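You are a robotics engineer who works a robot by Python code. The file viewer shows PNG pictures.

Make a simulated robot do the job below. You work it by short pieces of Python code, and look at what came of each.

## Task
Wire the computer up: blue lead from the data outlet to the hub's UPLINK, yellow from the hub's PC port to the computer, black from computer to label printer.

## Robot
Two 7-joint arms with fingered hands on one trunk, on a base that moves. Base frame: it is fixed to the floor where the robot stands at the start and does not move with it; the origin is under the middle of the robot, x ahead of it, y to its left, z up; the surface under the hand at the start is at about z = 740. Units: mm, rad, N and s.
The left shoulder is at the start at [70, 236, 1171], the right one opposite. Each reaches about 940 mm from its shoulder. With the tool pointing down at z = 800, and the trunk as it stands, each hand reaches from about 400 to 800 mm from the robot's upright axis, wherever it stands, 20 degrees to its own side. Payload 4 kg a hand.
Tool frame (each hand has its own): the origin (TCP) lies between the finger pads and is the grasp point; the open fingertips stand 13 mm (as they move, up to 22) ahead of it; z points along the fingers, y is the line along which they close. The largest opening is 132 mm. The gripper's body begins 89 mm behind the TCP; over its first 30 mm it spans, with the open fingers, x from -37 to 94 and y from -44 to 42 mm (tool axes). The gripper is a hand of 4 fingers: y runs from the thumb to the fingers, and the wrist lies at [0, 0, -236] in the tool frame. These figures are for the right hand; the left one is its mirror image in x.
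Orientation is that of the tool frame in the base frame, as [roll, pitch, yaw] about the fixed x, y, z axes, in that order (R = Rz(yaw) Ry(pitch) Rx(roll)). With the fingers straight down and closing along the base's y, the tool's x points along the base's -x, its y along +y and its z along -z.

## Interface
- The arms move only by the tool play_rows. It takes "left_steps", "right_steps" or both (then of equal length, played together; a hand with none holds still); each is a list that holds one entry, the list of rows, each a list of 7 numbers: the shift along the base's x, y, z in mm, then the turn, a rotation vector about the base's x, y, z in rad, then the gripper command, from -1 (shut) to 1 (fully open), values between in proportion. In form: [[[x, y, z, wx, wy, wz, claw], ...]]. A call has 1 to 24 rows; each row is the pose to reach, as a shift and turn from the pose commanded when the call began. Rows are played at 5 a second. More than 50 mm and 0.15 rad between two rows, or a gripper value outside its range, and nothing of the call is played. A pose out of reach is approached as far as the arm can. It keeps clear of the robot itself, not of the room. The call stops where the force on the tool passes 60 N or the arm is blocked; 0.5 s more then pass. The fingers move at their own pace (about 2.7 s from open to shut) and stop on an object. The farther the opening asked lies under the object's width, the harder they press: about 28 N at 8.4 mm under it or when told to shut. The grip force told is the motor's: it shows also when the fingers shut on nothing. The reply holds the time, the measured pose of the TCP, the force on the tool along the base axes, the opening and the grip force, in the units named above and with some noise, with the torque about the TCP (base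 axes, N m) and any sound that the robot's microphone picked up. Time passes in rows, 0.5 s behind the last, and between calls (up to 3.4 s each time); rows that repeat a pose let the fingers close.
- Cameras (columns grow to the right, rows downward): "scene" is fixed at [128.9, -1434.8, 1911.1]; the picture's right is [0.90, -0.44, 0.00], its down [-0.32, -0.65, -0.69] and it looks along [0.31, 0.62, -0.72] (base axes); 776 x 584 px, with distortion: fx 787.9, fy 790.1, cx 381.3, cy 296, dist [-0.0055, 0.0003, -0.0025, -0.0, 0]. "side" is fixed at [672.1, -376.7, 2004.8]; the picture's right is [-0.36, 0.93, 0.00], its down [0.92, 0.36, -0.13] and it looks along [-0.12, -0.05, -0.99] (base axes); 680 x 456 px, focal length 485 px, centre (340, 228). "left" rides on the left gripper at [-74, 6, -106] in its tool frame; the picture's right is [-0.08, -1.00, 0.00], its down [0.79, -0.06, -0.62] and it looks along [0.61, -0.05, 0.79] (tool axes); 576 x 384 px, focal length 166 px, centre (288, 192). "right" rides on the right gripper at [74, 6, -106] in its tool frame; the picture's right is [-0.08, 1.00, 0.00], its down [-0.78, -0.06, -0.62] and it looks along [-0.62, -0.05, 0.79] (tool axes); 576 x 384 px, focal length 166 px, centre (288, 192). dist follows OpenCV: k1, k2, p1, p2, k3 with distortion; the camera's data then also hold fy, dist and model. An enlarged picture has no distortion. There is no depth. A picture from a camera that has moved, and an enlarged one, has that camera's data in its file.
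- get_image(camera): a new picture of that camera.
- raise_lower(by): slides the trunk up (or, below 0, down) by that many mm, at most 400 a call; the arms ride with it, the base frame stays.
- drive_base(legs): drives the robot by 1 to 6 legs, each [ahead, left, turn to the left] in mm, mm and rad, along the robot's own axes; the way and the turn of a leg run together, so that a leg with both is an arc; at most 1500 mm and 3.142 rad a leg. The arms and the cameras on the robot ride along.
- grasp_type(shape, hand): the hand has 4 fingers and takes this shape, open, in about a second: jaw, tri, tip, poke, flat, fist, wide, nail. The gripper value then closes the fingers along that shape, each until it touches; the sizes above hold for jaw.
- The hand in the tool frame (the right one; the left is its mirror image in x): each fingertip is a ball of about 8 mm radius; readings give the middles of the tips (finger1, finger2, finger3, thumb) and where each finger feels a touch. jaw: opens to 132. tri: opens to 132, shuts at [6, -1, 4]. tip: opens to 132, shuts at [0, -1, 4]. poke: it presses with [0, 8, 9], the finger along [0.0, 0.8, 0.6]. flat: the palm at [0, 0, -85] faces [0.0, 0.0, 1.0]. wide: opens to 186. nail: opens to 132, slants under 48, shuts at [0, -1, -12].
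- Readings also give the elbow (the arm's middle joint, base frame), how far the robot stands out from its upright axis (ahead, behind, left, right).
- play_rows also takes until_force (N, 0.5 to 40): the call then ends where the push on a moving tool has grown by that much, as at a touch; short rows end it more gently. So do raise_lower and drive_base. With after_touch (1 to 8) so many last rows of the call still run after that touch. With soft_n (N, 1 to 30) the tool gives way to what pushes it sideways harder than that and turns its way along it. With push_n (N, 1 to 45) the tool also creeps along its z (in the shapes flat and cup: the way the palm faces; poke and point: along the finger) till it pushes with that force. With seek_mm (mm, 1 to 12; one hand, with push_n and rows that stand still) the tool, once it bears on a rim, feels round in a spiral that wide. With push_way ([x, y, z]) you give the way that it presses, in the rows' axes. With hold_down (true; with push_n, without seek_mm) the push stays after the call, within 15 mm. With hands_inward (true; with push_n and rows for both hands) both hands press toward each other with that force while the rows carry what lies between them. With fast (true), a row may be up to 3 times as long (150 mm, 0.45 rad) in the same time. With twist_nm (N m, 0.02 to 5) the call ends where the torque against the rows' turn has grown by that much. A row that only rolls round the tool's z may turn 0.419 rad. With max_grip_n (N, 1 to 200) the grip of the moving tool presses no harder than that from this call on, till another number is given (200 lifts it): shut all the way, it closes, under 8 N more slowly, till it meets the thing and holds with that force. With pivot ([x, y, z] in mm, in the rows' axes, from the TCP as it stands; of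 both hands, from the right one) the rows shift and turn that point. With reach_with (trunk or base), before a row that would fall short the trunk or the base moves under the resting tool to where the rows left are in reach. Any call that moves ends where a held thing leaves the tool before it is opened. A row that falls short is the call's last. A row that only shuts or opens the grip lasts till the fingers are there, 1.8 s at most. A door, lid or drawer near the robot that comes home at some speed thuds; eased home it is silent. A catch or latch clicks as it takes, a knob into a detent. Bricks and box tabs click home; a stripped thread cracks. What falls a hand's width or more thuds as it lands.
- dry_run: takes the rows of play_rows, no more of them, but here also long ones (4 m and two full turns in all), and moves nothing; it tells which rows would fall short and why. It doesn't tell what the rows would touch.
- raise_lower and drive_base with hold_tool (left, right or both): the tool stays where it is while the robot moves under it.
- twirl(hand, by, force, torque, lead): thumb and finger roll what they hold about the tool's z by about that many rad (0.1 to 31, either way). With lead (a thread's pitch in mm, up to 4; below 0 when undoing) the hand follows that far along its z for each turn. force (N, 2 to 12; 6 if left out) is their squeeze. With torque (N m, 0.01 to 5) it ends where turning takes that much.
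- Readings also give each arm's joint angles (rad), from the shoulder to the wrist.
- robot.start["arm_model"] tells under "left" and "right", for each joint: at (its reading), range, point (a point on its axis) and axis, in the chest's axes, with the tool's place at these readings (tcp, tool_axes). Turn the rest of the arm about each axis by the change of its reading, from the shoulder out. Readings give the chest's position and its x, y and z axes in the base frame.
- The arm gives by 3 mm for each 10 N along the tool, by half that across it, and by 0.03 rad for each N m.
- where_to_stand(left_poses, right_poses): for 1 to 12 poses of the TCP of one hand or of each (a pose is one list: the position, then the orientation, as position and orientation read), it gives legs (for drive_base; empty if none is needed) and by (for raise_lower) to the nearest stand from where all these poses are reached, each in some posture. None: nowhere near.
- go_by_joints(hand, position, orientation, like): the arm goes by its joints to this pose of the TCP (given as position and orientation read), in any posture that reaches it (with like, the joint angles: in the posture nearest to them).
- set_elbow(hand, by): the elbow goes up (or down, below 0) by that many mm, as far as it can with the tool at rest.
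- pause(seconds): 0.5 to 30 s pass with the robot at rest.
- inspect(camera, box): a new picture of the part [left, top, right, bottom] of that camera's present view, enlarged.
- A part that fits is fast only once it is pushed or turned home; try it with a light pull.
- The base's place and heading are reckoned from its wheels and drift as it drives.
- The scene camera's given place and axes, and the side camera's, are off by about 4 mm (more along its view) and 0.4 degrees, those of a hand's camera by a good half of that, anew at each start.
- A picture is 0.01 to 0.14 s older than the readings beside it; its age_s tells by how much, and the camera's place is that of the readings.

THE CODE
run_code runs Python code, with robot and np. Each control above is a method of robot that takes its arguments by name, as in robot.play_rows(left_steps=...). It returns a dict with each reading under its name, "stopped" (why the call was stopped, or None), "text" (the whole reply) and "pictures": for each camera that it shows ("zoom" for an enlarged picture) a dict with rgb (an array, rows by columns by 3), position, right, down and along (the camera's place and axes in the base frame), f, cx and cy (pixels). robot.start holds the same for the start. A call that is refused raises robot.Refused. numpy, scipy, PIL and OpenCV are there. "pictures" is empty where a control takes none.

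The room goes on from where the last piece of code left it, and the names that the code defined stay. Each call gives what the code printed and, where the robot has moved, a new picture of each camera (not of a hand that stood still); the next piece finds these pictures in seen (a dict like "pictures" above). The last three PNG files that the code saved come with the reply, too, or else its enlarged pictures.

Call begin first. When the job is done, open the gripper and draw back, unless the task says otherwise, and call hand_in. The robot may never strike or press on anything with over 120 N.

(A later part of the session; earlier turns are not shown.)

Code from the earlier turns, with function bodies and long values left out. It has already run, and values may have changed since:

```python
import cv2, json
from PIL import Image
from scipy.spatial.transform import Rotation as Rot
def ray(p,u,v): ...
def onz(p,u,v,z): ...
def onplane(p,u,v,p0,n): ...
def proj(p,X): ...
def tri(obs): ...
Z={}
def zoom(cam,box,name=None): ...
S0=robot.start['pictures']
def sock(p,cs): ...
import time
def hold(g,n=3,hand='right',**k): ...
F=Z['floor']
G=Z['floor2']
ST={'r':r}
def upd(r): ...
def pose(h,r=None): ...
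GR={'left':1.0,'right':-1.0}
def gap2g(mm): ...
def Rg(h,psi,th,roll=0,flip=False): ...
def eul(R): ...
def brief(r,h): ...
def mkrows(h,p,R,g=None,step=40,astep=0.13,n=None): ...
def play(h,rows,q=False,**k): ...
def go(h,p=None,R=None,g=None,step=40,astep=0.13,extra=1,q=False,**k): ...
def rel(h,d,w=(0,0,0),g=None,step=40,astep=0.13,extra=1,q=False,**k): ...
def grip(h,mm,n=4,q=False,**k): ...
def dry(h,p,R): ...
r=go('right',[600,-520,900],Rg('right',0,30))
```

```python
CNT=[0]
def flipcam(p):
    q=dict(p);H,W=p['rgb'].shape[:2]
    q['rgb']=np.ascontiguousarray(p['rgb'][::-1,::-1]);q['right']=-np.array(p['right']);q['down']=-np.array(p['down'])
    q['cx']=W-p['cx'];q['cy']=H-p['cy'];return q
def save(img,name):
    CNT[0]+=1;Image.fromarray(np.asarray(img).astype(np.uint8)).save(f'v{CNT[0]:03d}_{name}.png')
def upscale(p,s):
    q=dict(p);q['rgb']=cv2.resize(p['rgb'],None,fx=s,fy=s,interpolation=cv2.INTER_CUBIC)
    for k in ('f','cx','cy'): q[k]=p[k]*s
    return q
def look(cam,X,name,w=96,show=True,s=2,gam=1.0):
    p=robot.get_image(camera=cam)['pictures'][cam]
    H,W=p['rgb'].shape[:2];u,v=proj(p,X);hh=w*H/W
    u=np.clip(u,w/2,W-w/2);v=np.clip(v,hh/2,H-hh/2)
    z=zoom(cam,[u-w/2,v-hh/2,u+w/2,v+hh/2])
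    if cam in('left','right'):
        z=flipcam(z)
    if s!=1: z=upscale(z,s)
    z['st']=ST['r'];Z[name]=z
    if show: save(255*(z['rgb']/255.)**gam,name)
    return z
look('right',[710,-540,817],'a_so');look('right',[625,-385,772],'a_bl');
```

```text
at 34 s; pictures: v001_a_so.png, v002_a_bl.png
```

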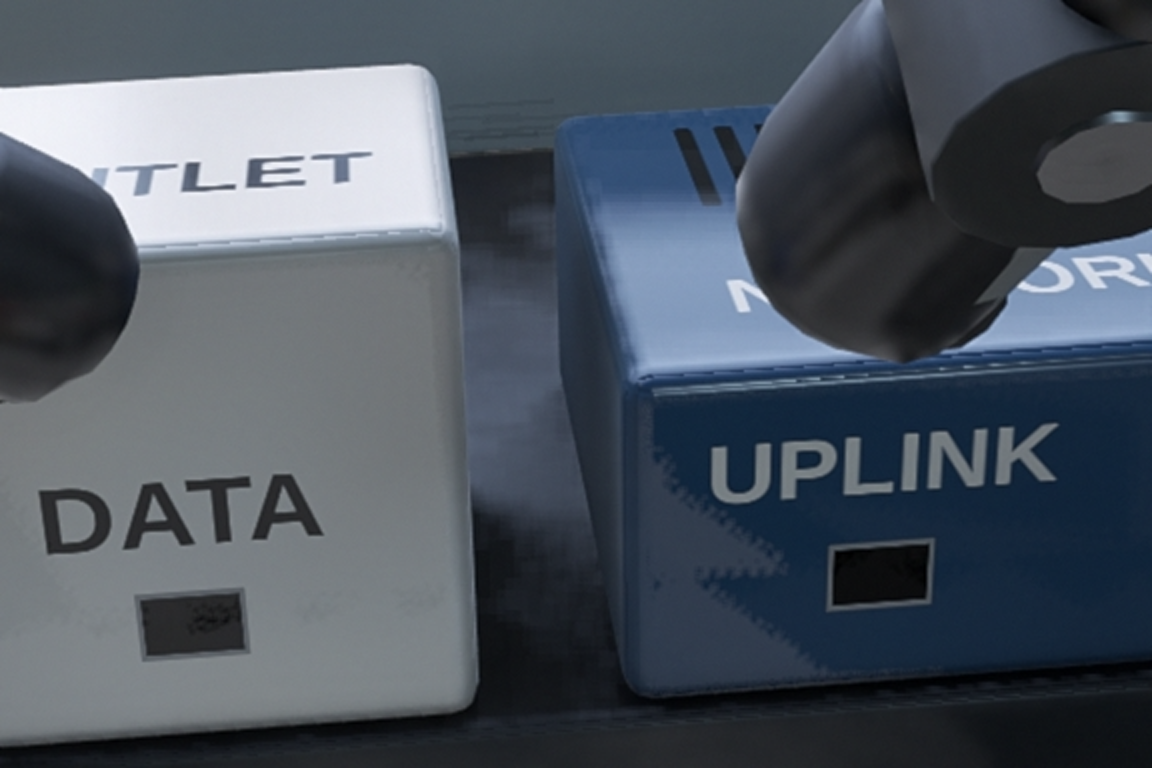

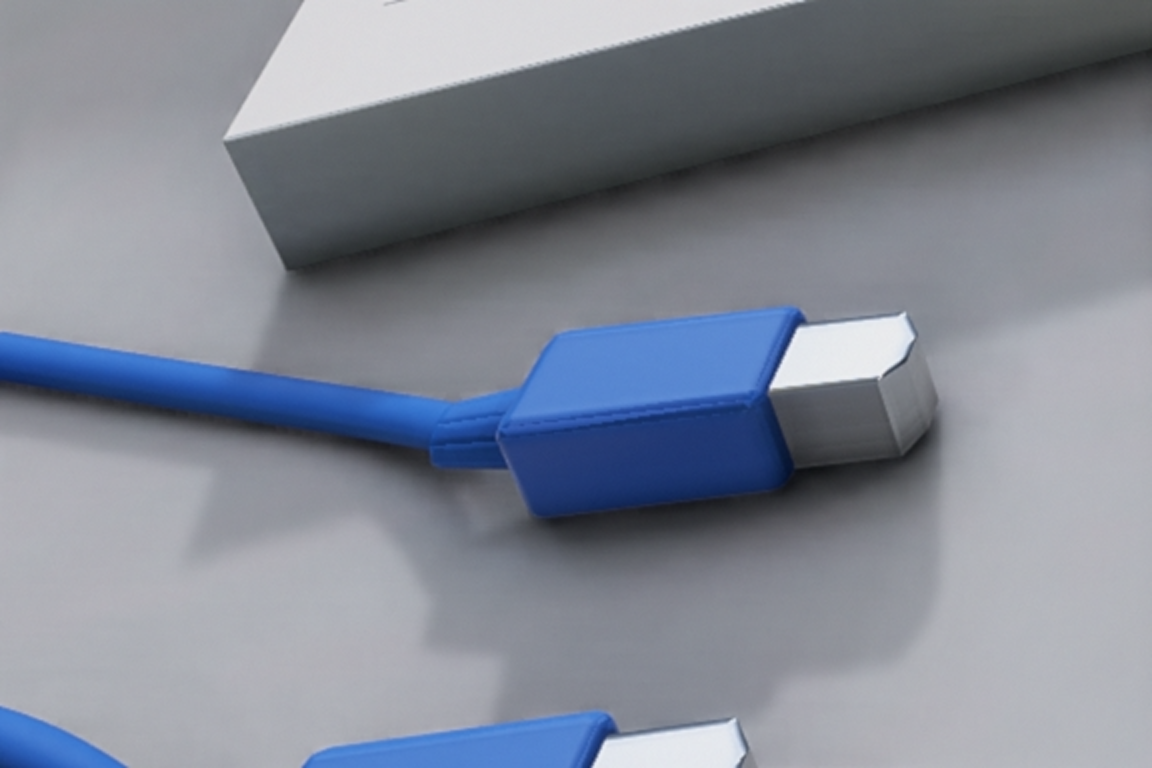

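```python
r=go('right',[630,-400,860],Rg('right',0,30))
look('right',[710,-540,817],'b_so');look('right',[627,-378,772],'b_bl');
```

```text
right p [ 626.6 -402.   858.3] z [ 0.499 -0.002 -0.866] F [0.4, -0.2, 0.2] T [0.03, 0.03, 0.01] gap 39.3 gf 0.0 stop None
at 36 s; pictures: scene, right, side, v003_b_so.png, v004_b_bl.png
```

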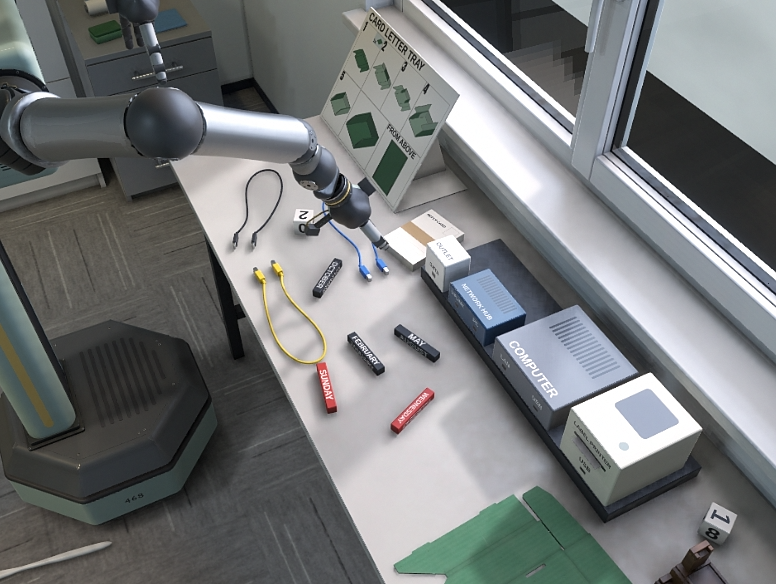

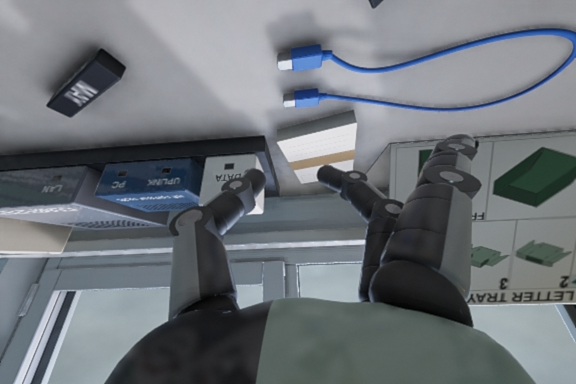

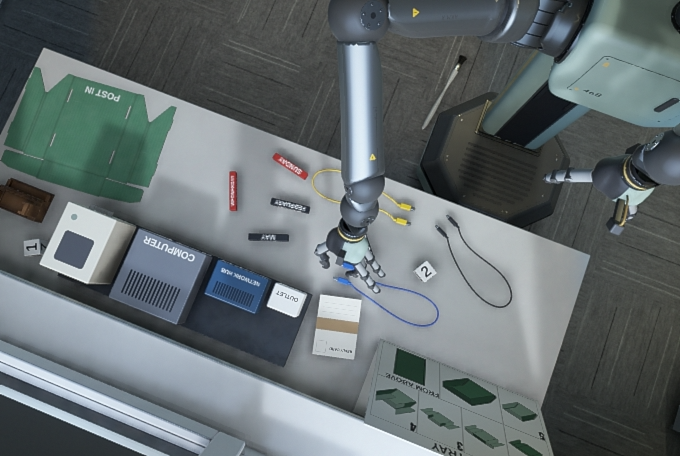

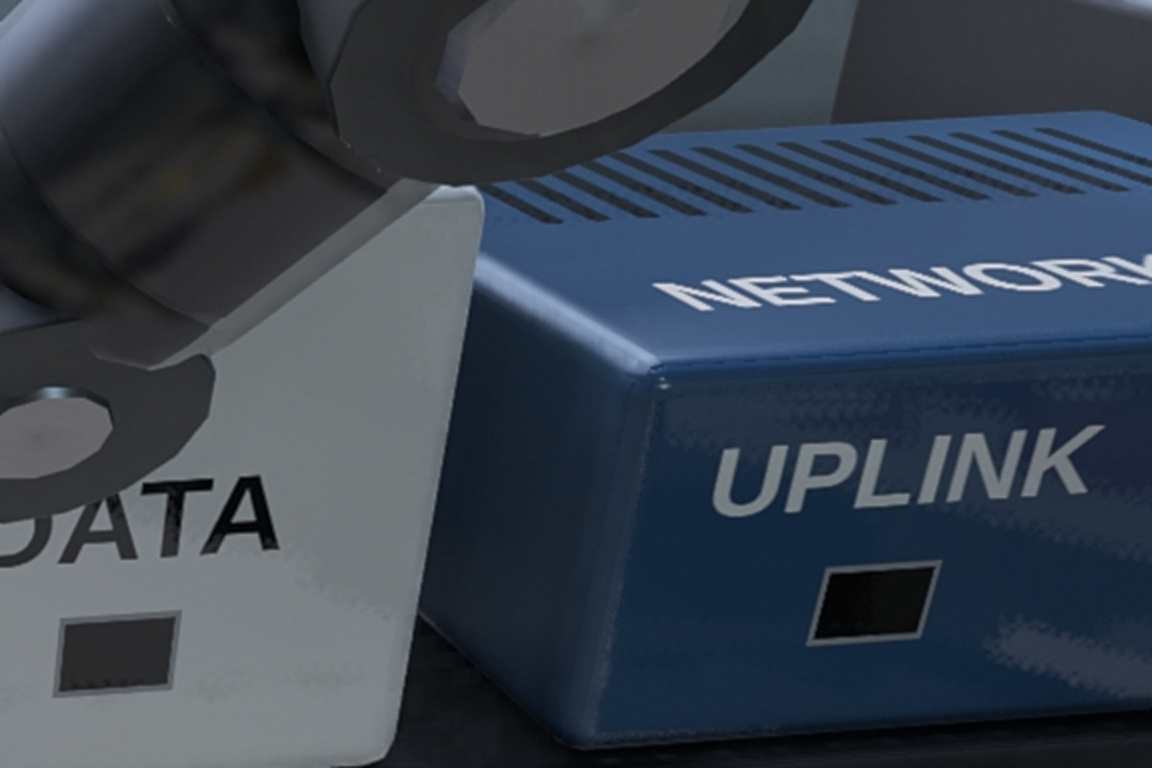

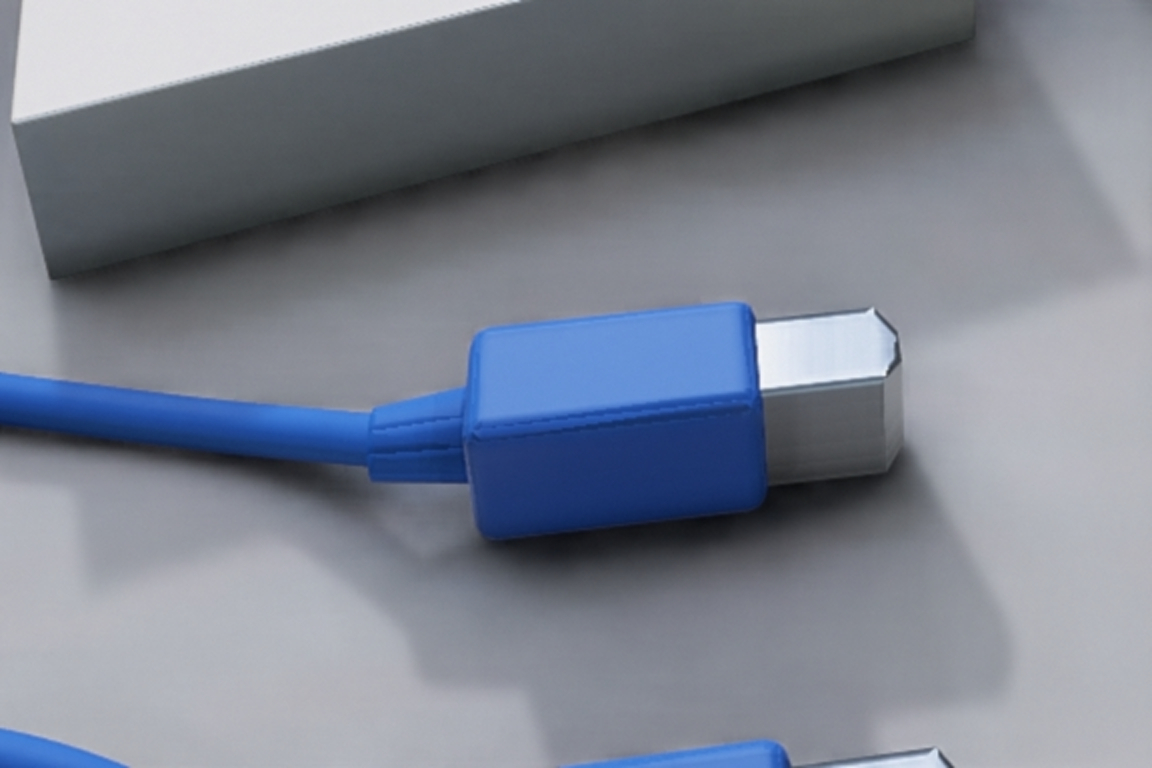

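```python
A,B=Z['a_so'],Z['b_so']
for nm,ca,cb in [('data',[(136,595),(245,588),(249,654),(141,661)],[(60,618),(182,611),(174,689),(52,697)]),('uplink',[(829,545),(935,538),(931,604),(826,612)],[(824,567),(942,560),(921,638),(806,646)])]:
    P=[tri([(A,*a),(B,*b)]) for a,b in zip(ca,cb)]
    print(nm);[print('  ',x) for x in P]
A,B=Z['a_bl'],Z['b_bl']
for nm,a,b in [('card top',(225,140),(12,124)),('card bottom',(287,269),(51,279)),('nose top near',(880,377),(885,377)),('nose top far',(905,313),(873,308)),('nose bot near',(902,456),(888,472)),('body top rear near',(499,433),(472,434)),('body top front near',(762,399),(757,399)),('body bot rear near',(535,517),(482,540)),('body bot front near',(791,485),(764,508)),('body top front far',(799,308),(748,303))]:
    print(nm,tri([(A,*a),(B,*b)]))
print(A['along'],B['along'],seen['right']['along'])
```

```text
data
   (array([ 705.166, -480.588,  793.722]), array([0.648, 0.648]))
   (array([ 705.029, -494.908,  793.629]), array([0.619, 0.619]))
   (array([ 704.175, -494.668,  783.687]), array([0.644, 0.644]))
   (array([ 704.591, -480.278,  783.533]), array([0.637, 0.637]))
uplink
   (array([ 706.34 , -573.264,  792.693]), array([0.615, 0.615]))
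   (array([ 706.223, -587.738,  792.619]), array([0.588, 0.588]))
   (array([ 705.893, -587.589,  782.148]), array([0.64, 0.64]))
   (array([ 705.66 , -572.981,  782.328]), array([0.654, 0.654]))
card top (array([ 668.615, -318.815,  762.801]), array([0.801, 0.801]))
card bottom (array([ 668.49 , -318.777,  741.841]), array([0.88, 0.88]))
nose top near (array([ 639.182, -403.56 ,  752.799]), array([0.902, 0.902]))
nose top far (array([ 646.521, -403.112,  752.854]), array([0.943, 0.943]))
nose bot near (array([ 638.61 , -403.432,  741.232]), array([0.968, 0.968]))
body top rear near (array([ 635.56 , -366.983,  754.605]), array([1.03, 1.03]))
body top front near (array([ 637.933, -391.943,  752.887]), array([0.988, 0.988]))
body bot rear near (array([ 635.901, -366.338,  740.862]), array([0.975, 0.975]))
body bot front near (array([ 637.49 , -391.817,  739.684]), array([0.859, 0.859]))
body top front far (array([ 647.606, -391.441,  753.672]), array([0.92, 0.92]))
[ 0.925 -0.05  -0.375] [ 0.925 -0.05  -0.376] [ 0.925 -0.05  -0.376]
at 36 s; pictures: none, as the robot has not moved
```

```python
print(onz(Z['t_bl'],249,313,754),'vs 641.7 -379.3');print(onz(Z['t_hub'],383,181,814),onz(Z['t_hub'],411,198,839))
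print(tri([(Z['a_so'],645,383),(Z['b_so'],657,375)]))
def topmap(p,z=748,x0=330,x1=830,y0=100,y1=-1100,s=1.0,off=(0,0),grid=50,name='map'):
    ys=np.arange(y0,y1,-1/s);xs=np.arange(x1,x0,-1/s)
    Y,X=np.meshgrid(ys,xs);P=np.stack([X+off[0],Y+off[1],np.full_like(X,z)],-1)-p['position']
    d=P@p['along'];u=p['cx']+p['f']*(P@p['right'])/d-0.5;v=p['cy']+p.get('fy',p['f'])*(P@p['down'])/d-0.5
    u[d<=0]=-10
    im=cv2.remap(p['rgb'],u.astype(np.float32),v.astype(np.float32),cv2.INTER_CUBIC)
    ov=im.copy()
    for x in range(int(np.ceil(x0/grid)*grid),int(x1),grid):
        r_=int((x1-x)*s);cv2.line(ov,(0,r_),(im.shape[1],r_),(255,0,255),1);cv2.putText(im,str(x),(2,r_-2),0,0.4,(255,0,0),1)
    for y in range(int(np.floor(y0/grid)*grid),int(y1),-grid):
        c=int((y0-y)*s);cv2.line(ov,(c,0),(c,im.shape[0]),(255,0,255),1);cv2.putText(im,str(y),(c+2,im.shape[0]-4),0,0.4,(255,0,0),1)
    im=(0.8*im+0.2*ov);save(im,name);return im
topmap(S0['side'],s=1.2);
```

```text
[ 643.46  -379.763  754.   ] vs 641.7 -379.3
[ 706.595 -548.071  814.   ] [ 708.72  -527.448  839.   ]
(array([ 708.245, -548.775,  818.43 ]), array([0.415, 0.415]))
at 36 s; pictures: v005_map.png
```

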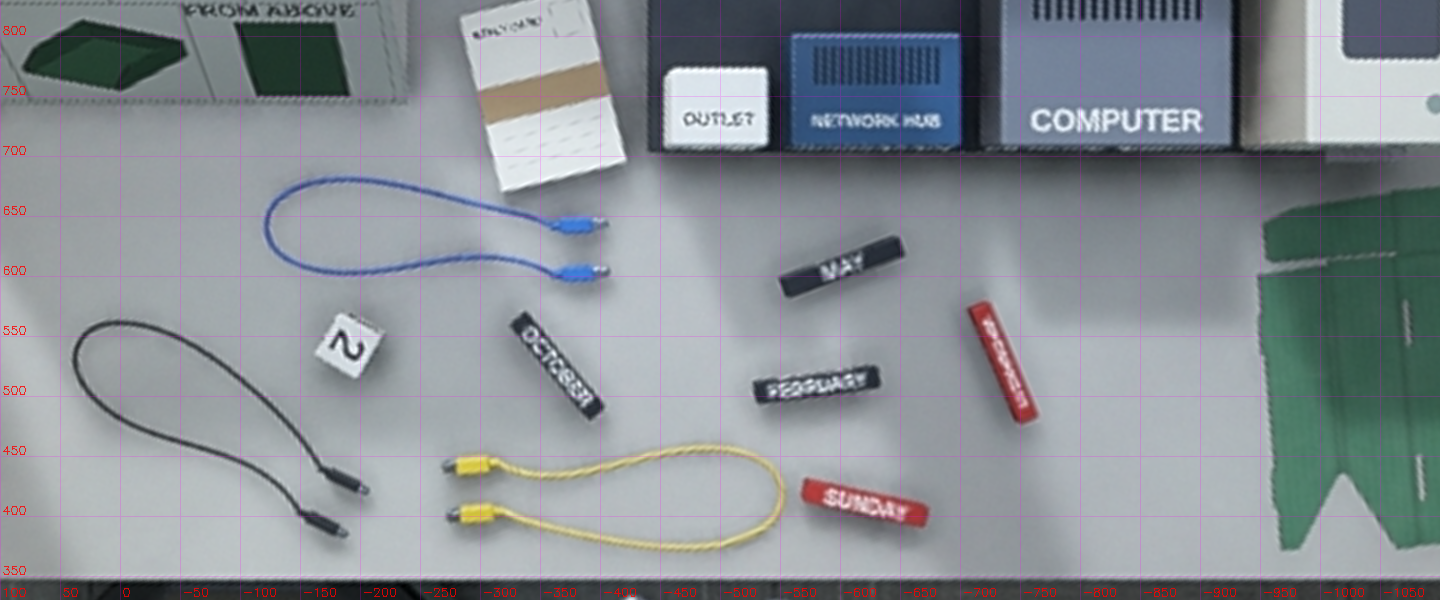

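```python
def goto(h,p,R=None,tol=0.5,it=3,**k):
    if R is None: R=pose(h)[1]
    r=go(h,p,R,q=True,**k)
    for i in range(it):
        if r['stopped']: break
        p1,R1=pose(h)
        if np.linalg.norm(p1-p)<tol and np.linalg.norm(Rot.from_matrix(R@R1.T).as_rotvec())<0.005: break
        r=go(h,p,R,q=True,extra=2)
    brief(r,h);return r
grip('right',4)
r=goto('right',[622,-380,790],Rg('right',0,10))
print(r['right_fingertips'],r['right_joint angles'])
look('right',[622,-380,765],'c1',w=120);
```

```text
right p [ 626.3 -402.7  856.6] z [ 0.499 -0.002 -0.866] F [-0.05, -0.05, 0.13] T [-0.02, -0.03, -0.01] gap 4.1 gf 0.1 stop None
right p [ 620.8 -379.4  789.7] z [ 0.18  -0.001 -0.984] F [-0.19, 0.4, 0.14] T [0.02, 0.04, -0.01] gap 3.8 gf 0.1 stop None
[[22.9, 103.2, -12.1], [0.0, 9.9, 5.0], [-22.5, 100.3, -10.3], [0.3, -11.1, 3.0]] [-1.112, 2.484, 0.463, 1.524, -0.641, 0.253, 0.859]
at 42 s; pictures: scene, right, side, v006_c1.png
```

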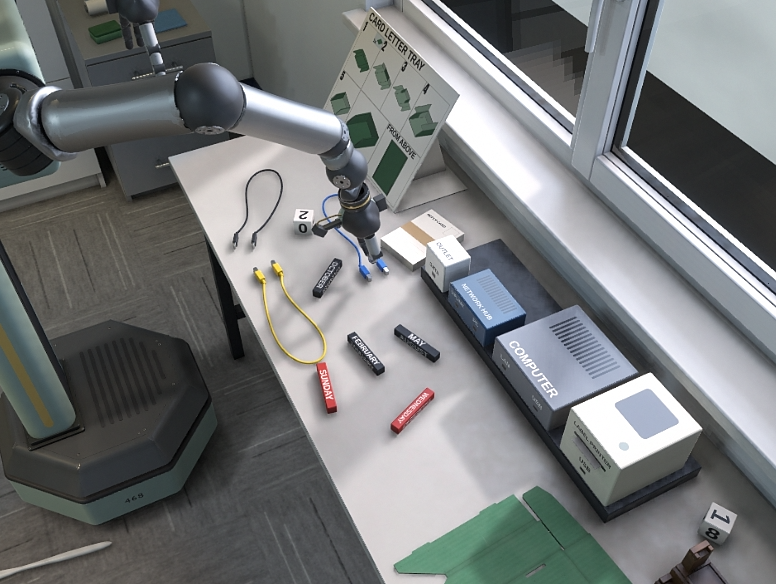

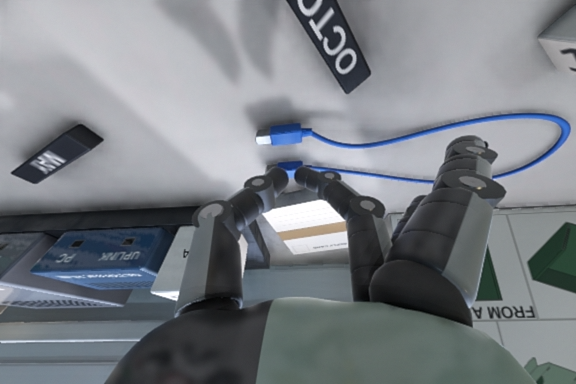

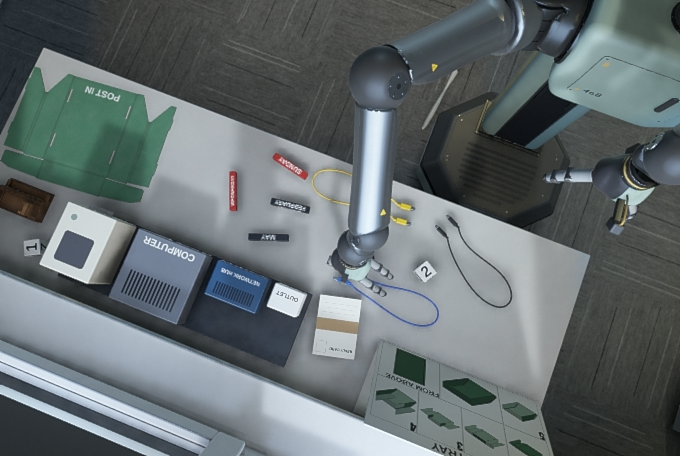

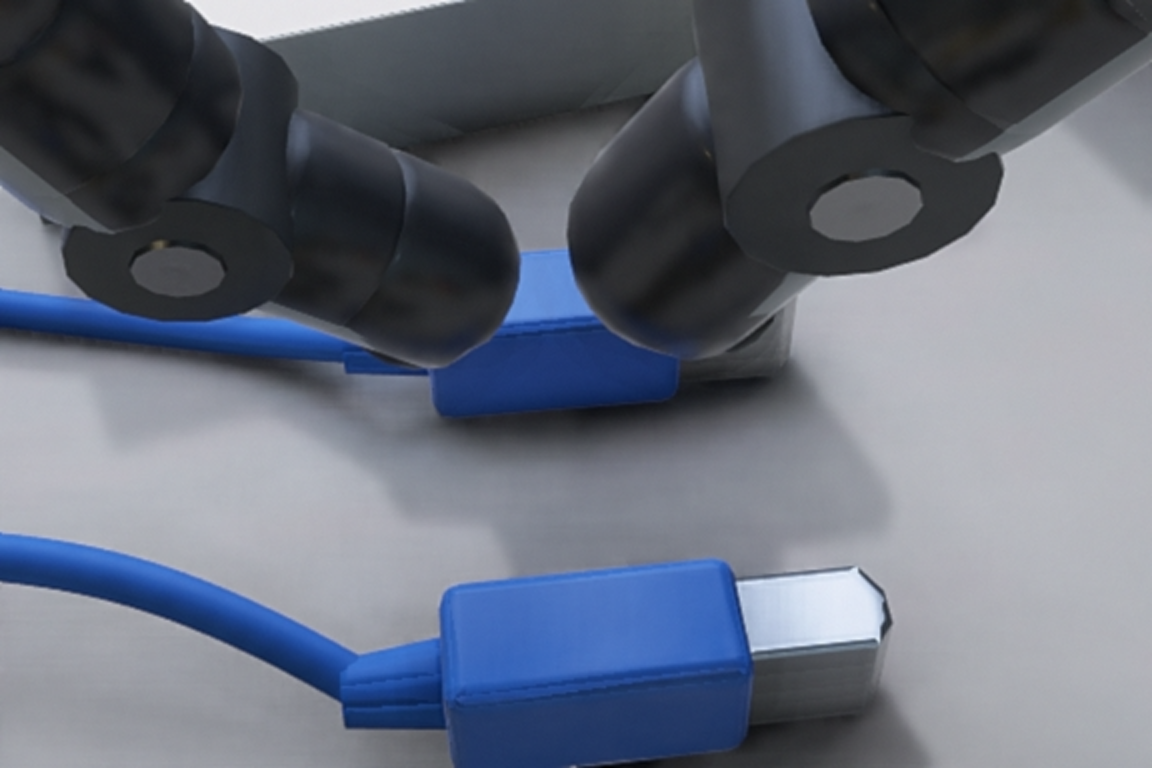

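```python
def tips(h,r=None):
    r=r or ST['r'];p,R=pose(h,r);return np.array(r[h+'_fingertips'])@R.T+p
def overlay_tips(z,h,name):
    im=z['rgb'].copy()
    for t in tips(h,z['st']):
        u,v=proj(z,t);d=t-z['position'];rad=8*z['f']/(d@z['along'])
        cv2.circle(im,(int(u),int(v)),int(rad),(255,255,0),1);cv2.circle(im,(int(u),int(v)),2,(255,255,0),-1)
    save(im,name)
overlay_tips(Z['c1'],'right','ov')
C=Z['c1']
for uv in [(447,587),(727,560),(750,665),(450,703)]: print(onz(C,*uv,754.3))
print(onz(C,437,416,740.5),onz(C,676,397,740.5))
print(tri([(C,437,416),(Z['b_bl'],482,540),(Z['a_bl'],535,517)]))
```

```text
[ 609.113 -367.594  754.3  ]
[ 609.922 -392.845  754.3  ]
[ 599.569 -393.358  754.3  ]
[ 598.057 -367.743  754.3  ]
[ 638.988 -365.875  740.5  ] [ 639.516 -392.101  740.5  ]
(array([ 636.532, -366.198,  741.246]), array([1.49 , 0.249, 1.718]))
at 42 s; pictures: v007_ov.png
```

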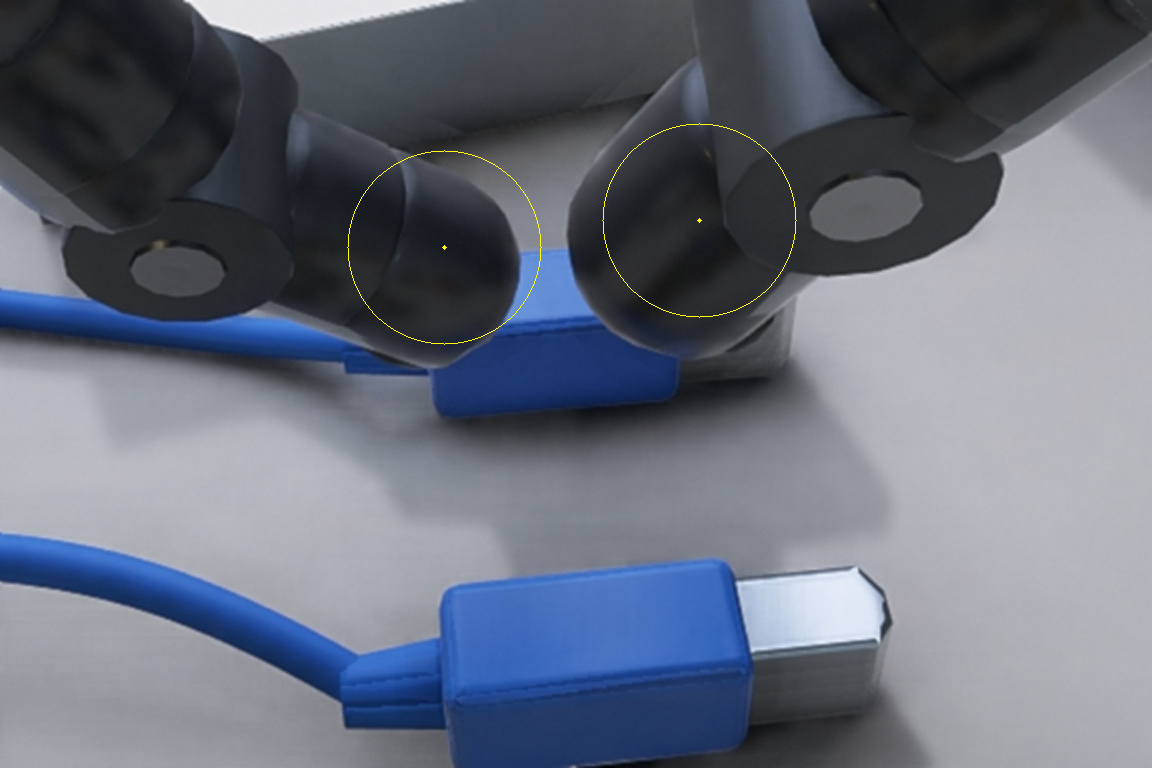

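```python
r=go('right',[622,-380,758],Rg('right',0,10),step=8,until_force=4)
look('right',[630,-380,750],'c2',w=120);
r=rel('right',[6,0,0],step=2,until_force=4)
look('right',[630,-380,750],'c3',w=120);
```

```text
right p [ 620.5 -380.6  759.2] z [ 0.178 -0.002 -0.984] F [-0.3, -1.0, 0.0] T [0.01, 0.01, -0.05] gap 3.8 gf 0.1 stop None
right p [ 620.5 -380.7  759.1] z [ 0.178 -0.002 -0.984] F [0.3, -0.2, -1.1] T [-0.02, 0.0, 0.03] gap 3.8 gf 0.0 stop None
   > right hand out of reach, approached as far as the arm can: row 1 (row 1: joint 1, 2 at its end (1 is at the shoulder); short by 3.0 mm and 0.0 rad)
at 44 s; pictures: scene, right, side, v008_c2.png, v009_c3.png
```

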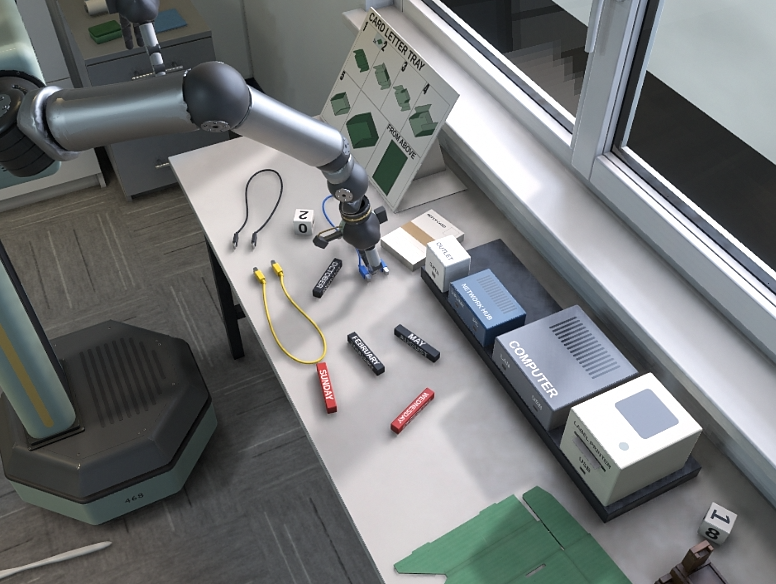

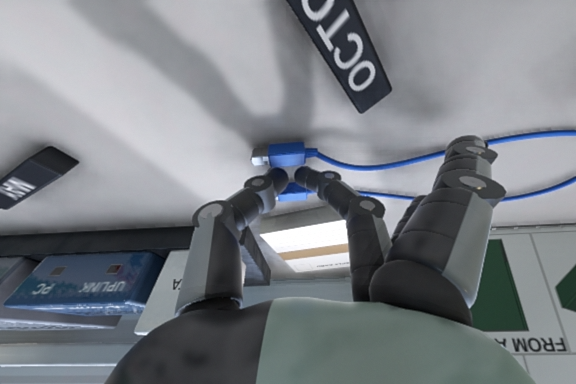

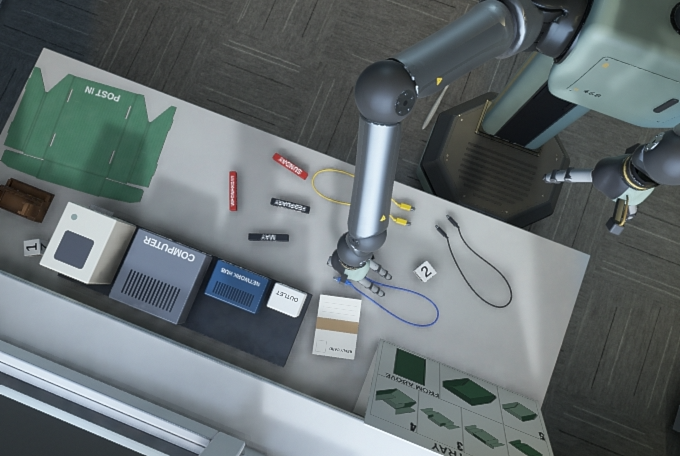

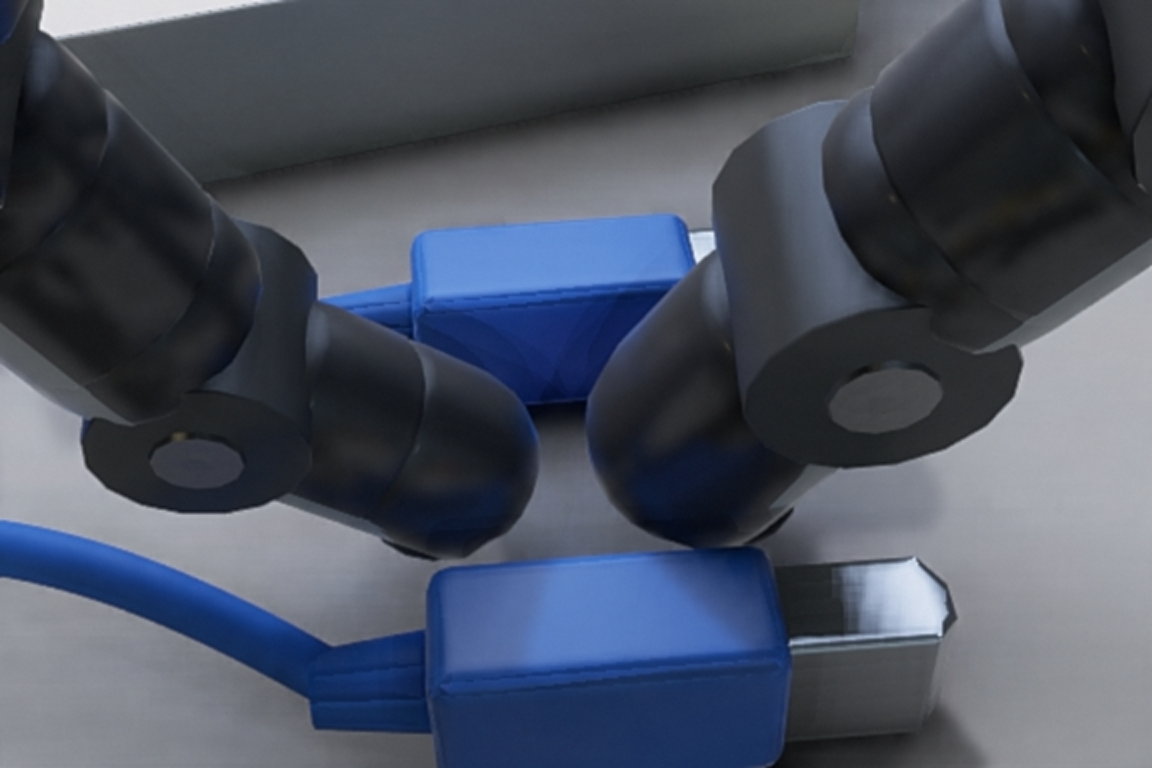

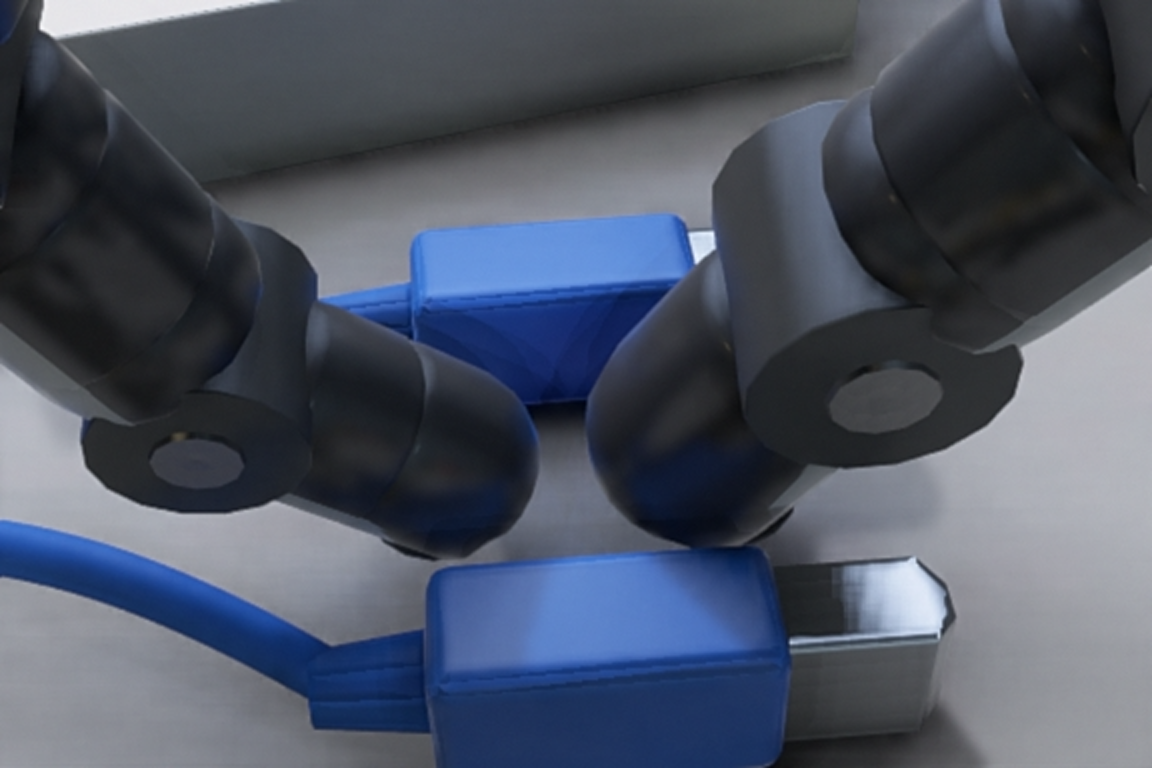

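```python
r=rel('right',[-20,0,70],step=15) if False else rel('right',[0,0,40],step=15)
r=rel('right',[-80,0,80])
print(r['right_joint angles'],r['chest position'],r['chest axes'])
from scipy.optimize import least_squares
AM=robot.start['arm_model']
def fk(h,q):
    m=AM[h];R=np.eye(3);t=np.zeros(3);pts=[]
    for i in range(7):
        a=np.array(m['axis'][i]);a/=np.linalg.norm(a);c=np.array(m['point'][i])
        pts.append(R@c+t)
        Ri=Rot.from_rotvec(a*(q[i]-m['at'][i])).as_matrix()
        t=R@(c-Ri@c)+t;R=R@Ri
    return R@np.array(m['tcp'])+t,R@np.array(m['tool_axes']).T,np.array(pts)
p,R,pts=fk('right',r['right_joint angles']);C=np.array(r['chest axes']).T
print(C@p+r['chest position'],pose('right')[0]);print(C@R-pose('right')[1])
def ik(h,p,R,chest,q0,yaw=0,w=0.3):
    lo,hi=np.array(AM[h]['range']).T;Cz=Rot.from_euler('z',yaw).as_matrix()
    pc=Cz.T@(np.array(p,float)-chest);Rc=Cz.T@R;mid=(lo+hi)/2;half=(hi-lo)/2
    def f(q):
        a,b,_=fk(h,q)
        return np.r_[(a-pc),300*Rot.from_matrix(b@Rc.T).as_rotvec(),w*3*((q-mid)/half)**3]
    s=least_squares(f,np.clip(q0,lo+1e-3,hi-1e-3),bounds=(lo,hi),max_nfev=60)
    err=np.linalg.norm(s.fun[:6]);marg=np.min(np.minimum(s.x-lo,hi-s.x))
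    return s.x,err,marg,Cz@fk(h,s.x)[2][3]+chest
q0=np.array([-0.3,1.8,0.2,1.7,-0.6,0.1,0.5])
for chest in [(0,0,1170),(110,0,1170),(210,-110,1170),(210,-300,1170),(210,-110,1070),(210,-110,1270)]:
    print(chest)
    for p,R in [([690,-488,790],Rg('right',0,30)),([690,-750,790],Rg('right',0,30)),([622,-380,755],Rg('right',0,10)),([640,-380,750],Rg('right',-90,30)),([620,-480,750],Rg('right',0,30))]:
        q,e,m,el=ik('right',p,R,np.array(chest),q0);print('  ',p,q,round(e,1),round(m,2),el.round())
```

```text
right p [ 621.4 -379.8  797.6] z [ 0.178 -0.002 -0.984] F [0.5, -0.2, 0.6] T [0.02, 0.05, 0.01] gap 3.8 gf 0.0 stop None
right p [ 540.2 -381.2  878.6] z [ 0.178 -0.002 -0.984] F [0.9, -0.5, -0.1] T [-0.02, 0.0, 0.01] gap 3.8 gf 0.0 stop None
[-0.707, 2.365, 0.314, 1.902, -0.747, 0.232, 0.92] [3.3, -1.6, 1169.5] [[1.0, 0.0, -0.0031], [0.0, 1.0, 0.0013], [0.0031, -0.0013, 1.0]]
[ 537.73  -379.43   880.569] [ 540.2 -381.2  878.6]
[[ 0.     0.002  0.001]
 [ 0.002  0.     0.   ]
 [-0.001  0.001  0.   ]]
(0, 0, 1170)
   [690, -488, 790] [-1.152  2.425  0.199  1.34  -0.132  0.152  0.822] 0.0 0.0 [ 322. -457. 1252.]
   [690, -750, 790] [-1.152  2.203  0.021  0.977  0.054  0.434  0.663] 82.2 0.0 [ 268. -513. 1227.]
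   [622, -380, 755] [-1.152  2.566  0.322  1.49  -0.454  0.273  0.947] 8.3 0.0 [ 350. -414. 1265.]
   [640, -380, 750] [ 1.545  0.316 -2.187  0.892 -1.367 -0.061  2.202] 0.0 0.1 [ 405. -317. 1145.]
   [620, -480, 750] [-1.138  2.242  0.254  1.565 -0.185 -0.048  0.669] 0.0 0.01 [ 282. -501. 1238.]
(110, 0, 1170)
   [690, -488, 790] [-0.899  2.086  0.185  1.74  -0.316 -0.085  0.564] 0.0 0.25 [ 334. -533. 1257.]
   [690, -750, 790] [-1.152  2.055  0.031  0.975  0.065  0.523  0.52 ] 18.2 0.0 [ 338. -540. 1209.]
   [622, -380, 755] [-1.051  2.297  0.386  1.856 -0.63   0.     0.867] 0.0 0.1 [ 399. -485. 1265.]
   [640, -380, 750] [ 1.717  0.517 -2.332  1.554 -1.333 -0.131  2.605] 0.0 0.13 [ 490. -385. 1196.]
   [620, -480, 750] [-0.013  1.396 -0.324  1.866 -0.758 -0.369  0.115] 0.0 0.65 [ 206. -574. 1101.]
(210, -110, 1170)
   [690, -488, 790] [-0.779  1.983  0.15   2.206 -0.449 -0.474  0.662] 0.0 0.31 [ 400. -660. 1252.]
   [690, -750, 790] [ 0.155  1.721 -0.72   1.6   -0.479  0.115  0.069] 0.0 0.84 [ 295. -690. 1206.]
   [622, -380, 755] [-1.101  2.369  0.5    2.249 -0.732 -0.306  1.219] 0.0 0.05 [ 520. -575. 1265.]
   [640, -380, 750] [ 0.084  0.483 -0.5    2.043  0.    -2.007  0.458] 49.1 0.0 [ 332. -492.  860.]
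   [620, -480, 750] [ 0.236  1.571 -0.878  2.311 -0.529 -0.666  0.348] 0.0 0.2 [ 302. -691. 1153.]
(210, -300, 1170)
   [690, -488, 790] [-1.152  2.566  0.637  2.292 -0.742 -0.654  1.456] 8.6 0.0 [ 563. -707. 1271.]
   [690, -750, 790] [ 0.135  1.603 -0.548  2.079 -0.691 -0.372  0.329] 0.0 0.43 [ 304. -881. 1170.]
   [622, -380, 755] [-1.152  2.566  0.761  2.295 -0.747 -0.238  1.505] 80.9 0.0 [ 563. -704. 1274.]
   [640, -380, 750] [ 0.323  0.194 -0.874  1.762  0.    -2.007  0.758] 88.4 0.0 [ 407. -577.  850.]
   [620, -480, 750] [ 1.401  0.74  -1.984  2.364 -1.28  -0.981  1.585] 0.0 0.15 [ 547. -747. 1113.]
(210, -110, 1070)
   [690, -488, 790] [-0.341  1.913  0.11   2.313 -0.813 -0.308  0.792] 0.0 0.2 [ 346. -670. 1174.]
   [690, -750, 790] [ 0.417  1.842 -0.754  1.683 -0.691  0.185  0.104] 0.0 0.72 [ 268. -684. 1147.]
   [622, -380, 755] [-0.799  2.296  0.555  2.376 -0.92  -0.086  1.301] 0.0 0.14 [ 469. -592. 1222.]
   [640, -380, 750] [ 1.972  0.409 -2.253  2.02  -1.466  0.112  3.002] 18.5 0.0 [ 587. -459. 1182.]
   [620, -480, 750] [ 0.133  1.783 -0.482  2.478 -0.791 -0.493  0.691] 0.0 0.03 [ 297. -686. 1134.]
(210, -110, 1270)
   [690, -488, 790] [-0.042  1.166 -0.405  1.994 -0.707 -0.681  0.063] 0.0 0.52 [ 300. -658. 1122.]
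   [690, -750, 790] [-0.045  1.45  -0.508  1.409 -0.491  0.042 -0.141] 0.0 0.98 [ 302. -687. 1213.]
   [622, -380, 755] [ 0.901  1.027 -1.461  2.002 -1.124 -0.624  0.803] 0.0 0.34 [ 441. -625. 1146.]
   [640, -380, 750] [ 0.151  0.444 -0.65   1.8    0.039 -1.956  0.542] 0.0 0.05 [ 351. -476.  957.]
   [620, -480, 750] [-0.329  1.234 -0.419  2.077 -0.351 -0.701 -0.085] 0.0 0.44 [ 264. -667. 1142.]
at 46 s; pictures: scene, right, side
```

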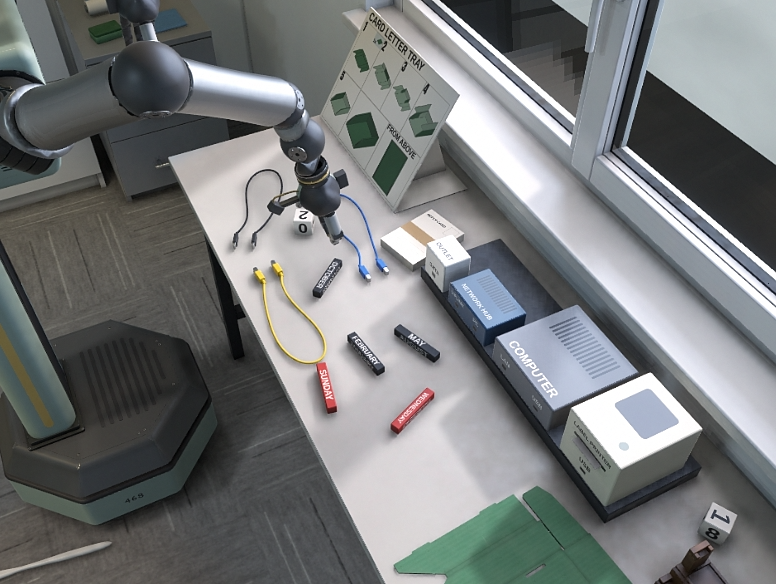

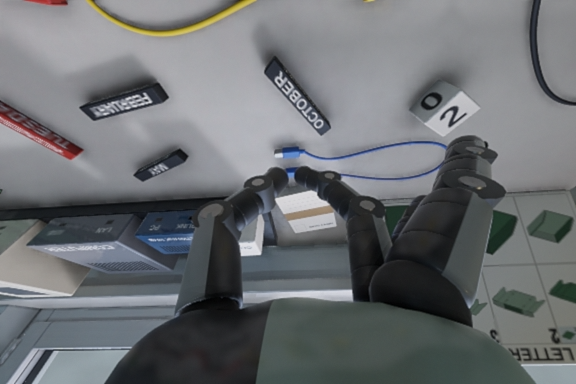

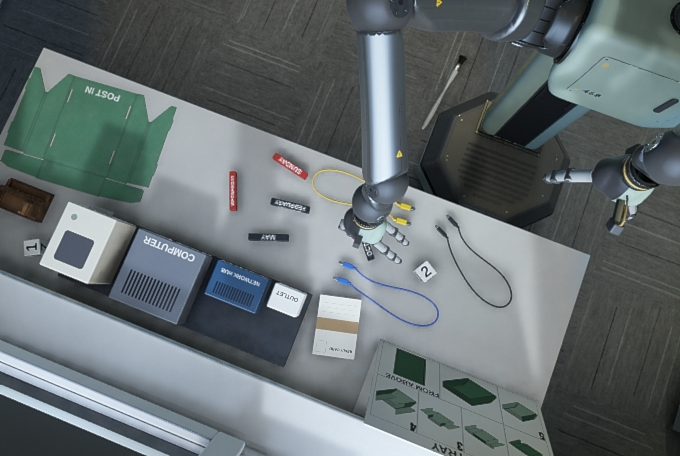

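```python
rng=np.random.default_rng(0)
SEEDS=[np.array(s) for s in [(1.4,0.74,-1.9,1.8,-1.0,-0.3,1.0),(0.5,1.2,-0.9,1.8,-0.7,-0.3,0.3),(1.0,0.3,-0.5,1.5,0,-1,0),(2.2,0.3,-1.5,2,-1.4,0.7,-1.3),(-0.5,2.0,0.2,1.8,-0.6,0,0.5),(1.4,0.74,-1.9,1.8,-1.0,-0.3,-2.0),(1.4,0.74,-1.9,1.8,-1.0,-0.3,2.5)]]
def bestik(h,p,R,chest,yaw=0):
    res=[ik(h,p,R,np.array(chest,float),s,yaw) for s in SEEDS]
    return max(res,key=lambda x:x[2]-x[1]*0.2)
t0=time.time()
for chest in [(110,0,1170),(110,0,1270),(210,-110,1270)]:
    print(chest)
    for p,R in [([690,-488,790],Rg('right',0,30)),([690,-580,790],Rg('right',0,30)),([622,-380,755],Rg('right',0,10)),([640,-380,750],Rg('right',-90,30)),([640,-380,750],Rg('right',-90,0)),([620,-480,750],Rg('right',0,30))]:
        q,e,m,el=bestik('right',p,R,chest);print('  ',p,q,round(e,1),round(m,2),el.round())
print(time.time()-t0)
```

```text
(110, 0, 1170)
   [690, -488, 790] [ 1.021  1.36  -1.264  1.692 -0.836 -0.266  0.194] 0.0 0.63 [ 269. -567. 1126.]
   [690, -580, 790] [ 1.066  1.394 -1.321  1.458 -0.793 -0.07   0.012] 0.0 0.67 [ 260. -570. 1134.]
   [622, -380, 755] [ 1.48   1.139 -1.799  1.797 -1.135 -0.207  0.625] 0.0 0.33 [ 349. -536. 1149.]
   [640, -380, 750] [ 1.717  0.517 -2.332  1.554 -1.333 -0.131  2.605] 0.0 0.13 [ 490. -385. 1196.]
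   [640, -380, 750] [ 1.599  0.944 -1.969  1.547 -1.197  0.028  2.175] 0.0 0.27 [ 404. -498. 1166.]
   [620, -480, 750] [ 0.414  1.479 -0.839  1.874 -0.664 -0.333  0.177] 0.0 0.64 [ 219. -577. 1130.]
(110, 0, 1270)
   [690, -488, 790] [ 0.954  1.254 -1.457  1.535 -0.562 -0.254  0.117] 0.0 0.9 [ 292. -554. 1195.]
   [690, -580, 790] [ 0.946  1.273 -1.442  1.295 -0.548 -0.035 -0.021] 0.0 0.92 [ 286. -557. 1198.]
   [622, -380, 755] [ 1.093  1.061 -1.575  1.611 -0.991 -0.32   0.454] 0.0 0.48 [ 352. -522. 1181.]
   [640, -380, 750] [ 0.289  0.434 -0.432  1.492  0.053 -1.765  0.244] 0.0 0.24 [ 297. -368.  972.]
   [640, -380, 750] [ 1.257  0.877 -1.754  1.341 -1.114 -0.097  2.03 ] 0.0 0.35 [ 409. -481. 1191.]
   [620, -480, 750] [ 0.035  1.203 -0.497  1.661 -0.577 -0.398 -0.125] 0.0 0.85 [ 210. -553. 1134.]
(210, -110, 1270)
   [690, -488, 790] [ 0.295  1.304 -0.862  2.003 -0.58  -0.633  0.179] 0.0 0.51 [ 330. -673. 1168.]
   [690, -580, 790] [-0.061  1.391 -0.496  1.86  -0.526 -0.402  0.046] 0.0 0.65 [ 300. -683. 1193.]
   [622, -380, 755] [ 1.061  1.024 -1.667  2.01  -1.048 -0.588  0.841] 0.0 0.42 [ 457. -624. 1168.]
   [640, -380, 750] [ 0.151  0.444 -0.65   1.8    0.039 -1.956  0.542] 0.0 0.05 [ 351. -476.  957.]
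   [640, -380, 750] [ 1.218  0.895 -1.786  1.815 -1.138 -0.325  2.442] 0.0 0.33 [ 501. -596. 1182.]
   [620, -480, 750] [-0.47   1.065 -0.164  2.072 -0.469 -0.729 -0.206] 0.0 0.44 [ 227. -645. 1103.]
38.500603675842285
at 46 s; pictures: none, as the robot has not moved
```

```python
r=upd(robot.raise_lower(by=100));brief(r,'right')
r=upd(robot.drive_base(legs=[[105,0,0]]));brief(r,'right');print(r['robot x, y, heading'],r['chest position'])
P=[600,-400,900];R=Rg('right',0,10)
q,e,m,el=ik('right',P,R,np.array(r['chest position']),np.array([1.093,1.061,-1.575,1.611,-0.991,-0.32,0.454]));print(q,e,m)
r=upd(robot.go_by_joints(hand='right',position=P,orientation=eul(R),like=q.tolist()));brief(r,'right');print(r['right_joint angles'])
```

```text
right p [ 541.  -381.7  977.8] z [ 0.176 -0.002 -0.984] F [0.0, 0.6, 0.4] T [0.02, 0.0, 0.02] gap 3.8 gf 0.1 stop None
right p [ 643.6 -382.4  978.1] z [ 0.174  0.002 -0.985] F [-0.9, -0.2, -0.4] T [0.02, -0.01, 0.01] gap 3.8 gf 0.1 stop None
[104.6, -1.6, -0.004] [109.5, -1.3, 1270.7]
[ 1.637  1.239 -1.858  1.902 -1.212 -0.155  0.64 ] 0.002726843959499671 0.25441411555085947
right p [ 600.8 -400.2  901.2] z [ 0.173 -0.    -0.985] F [1.3, 1.2, 1.5] T [-0.02, 0.04, -0.02] gap 3.8 gf 0.0 stop None
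[1.651, 1.232, -1.88, 1.904, -1.203, -0.157, 0.642]
at 56 s; pictures: scene, right, left, side
```

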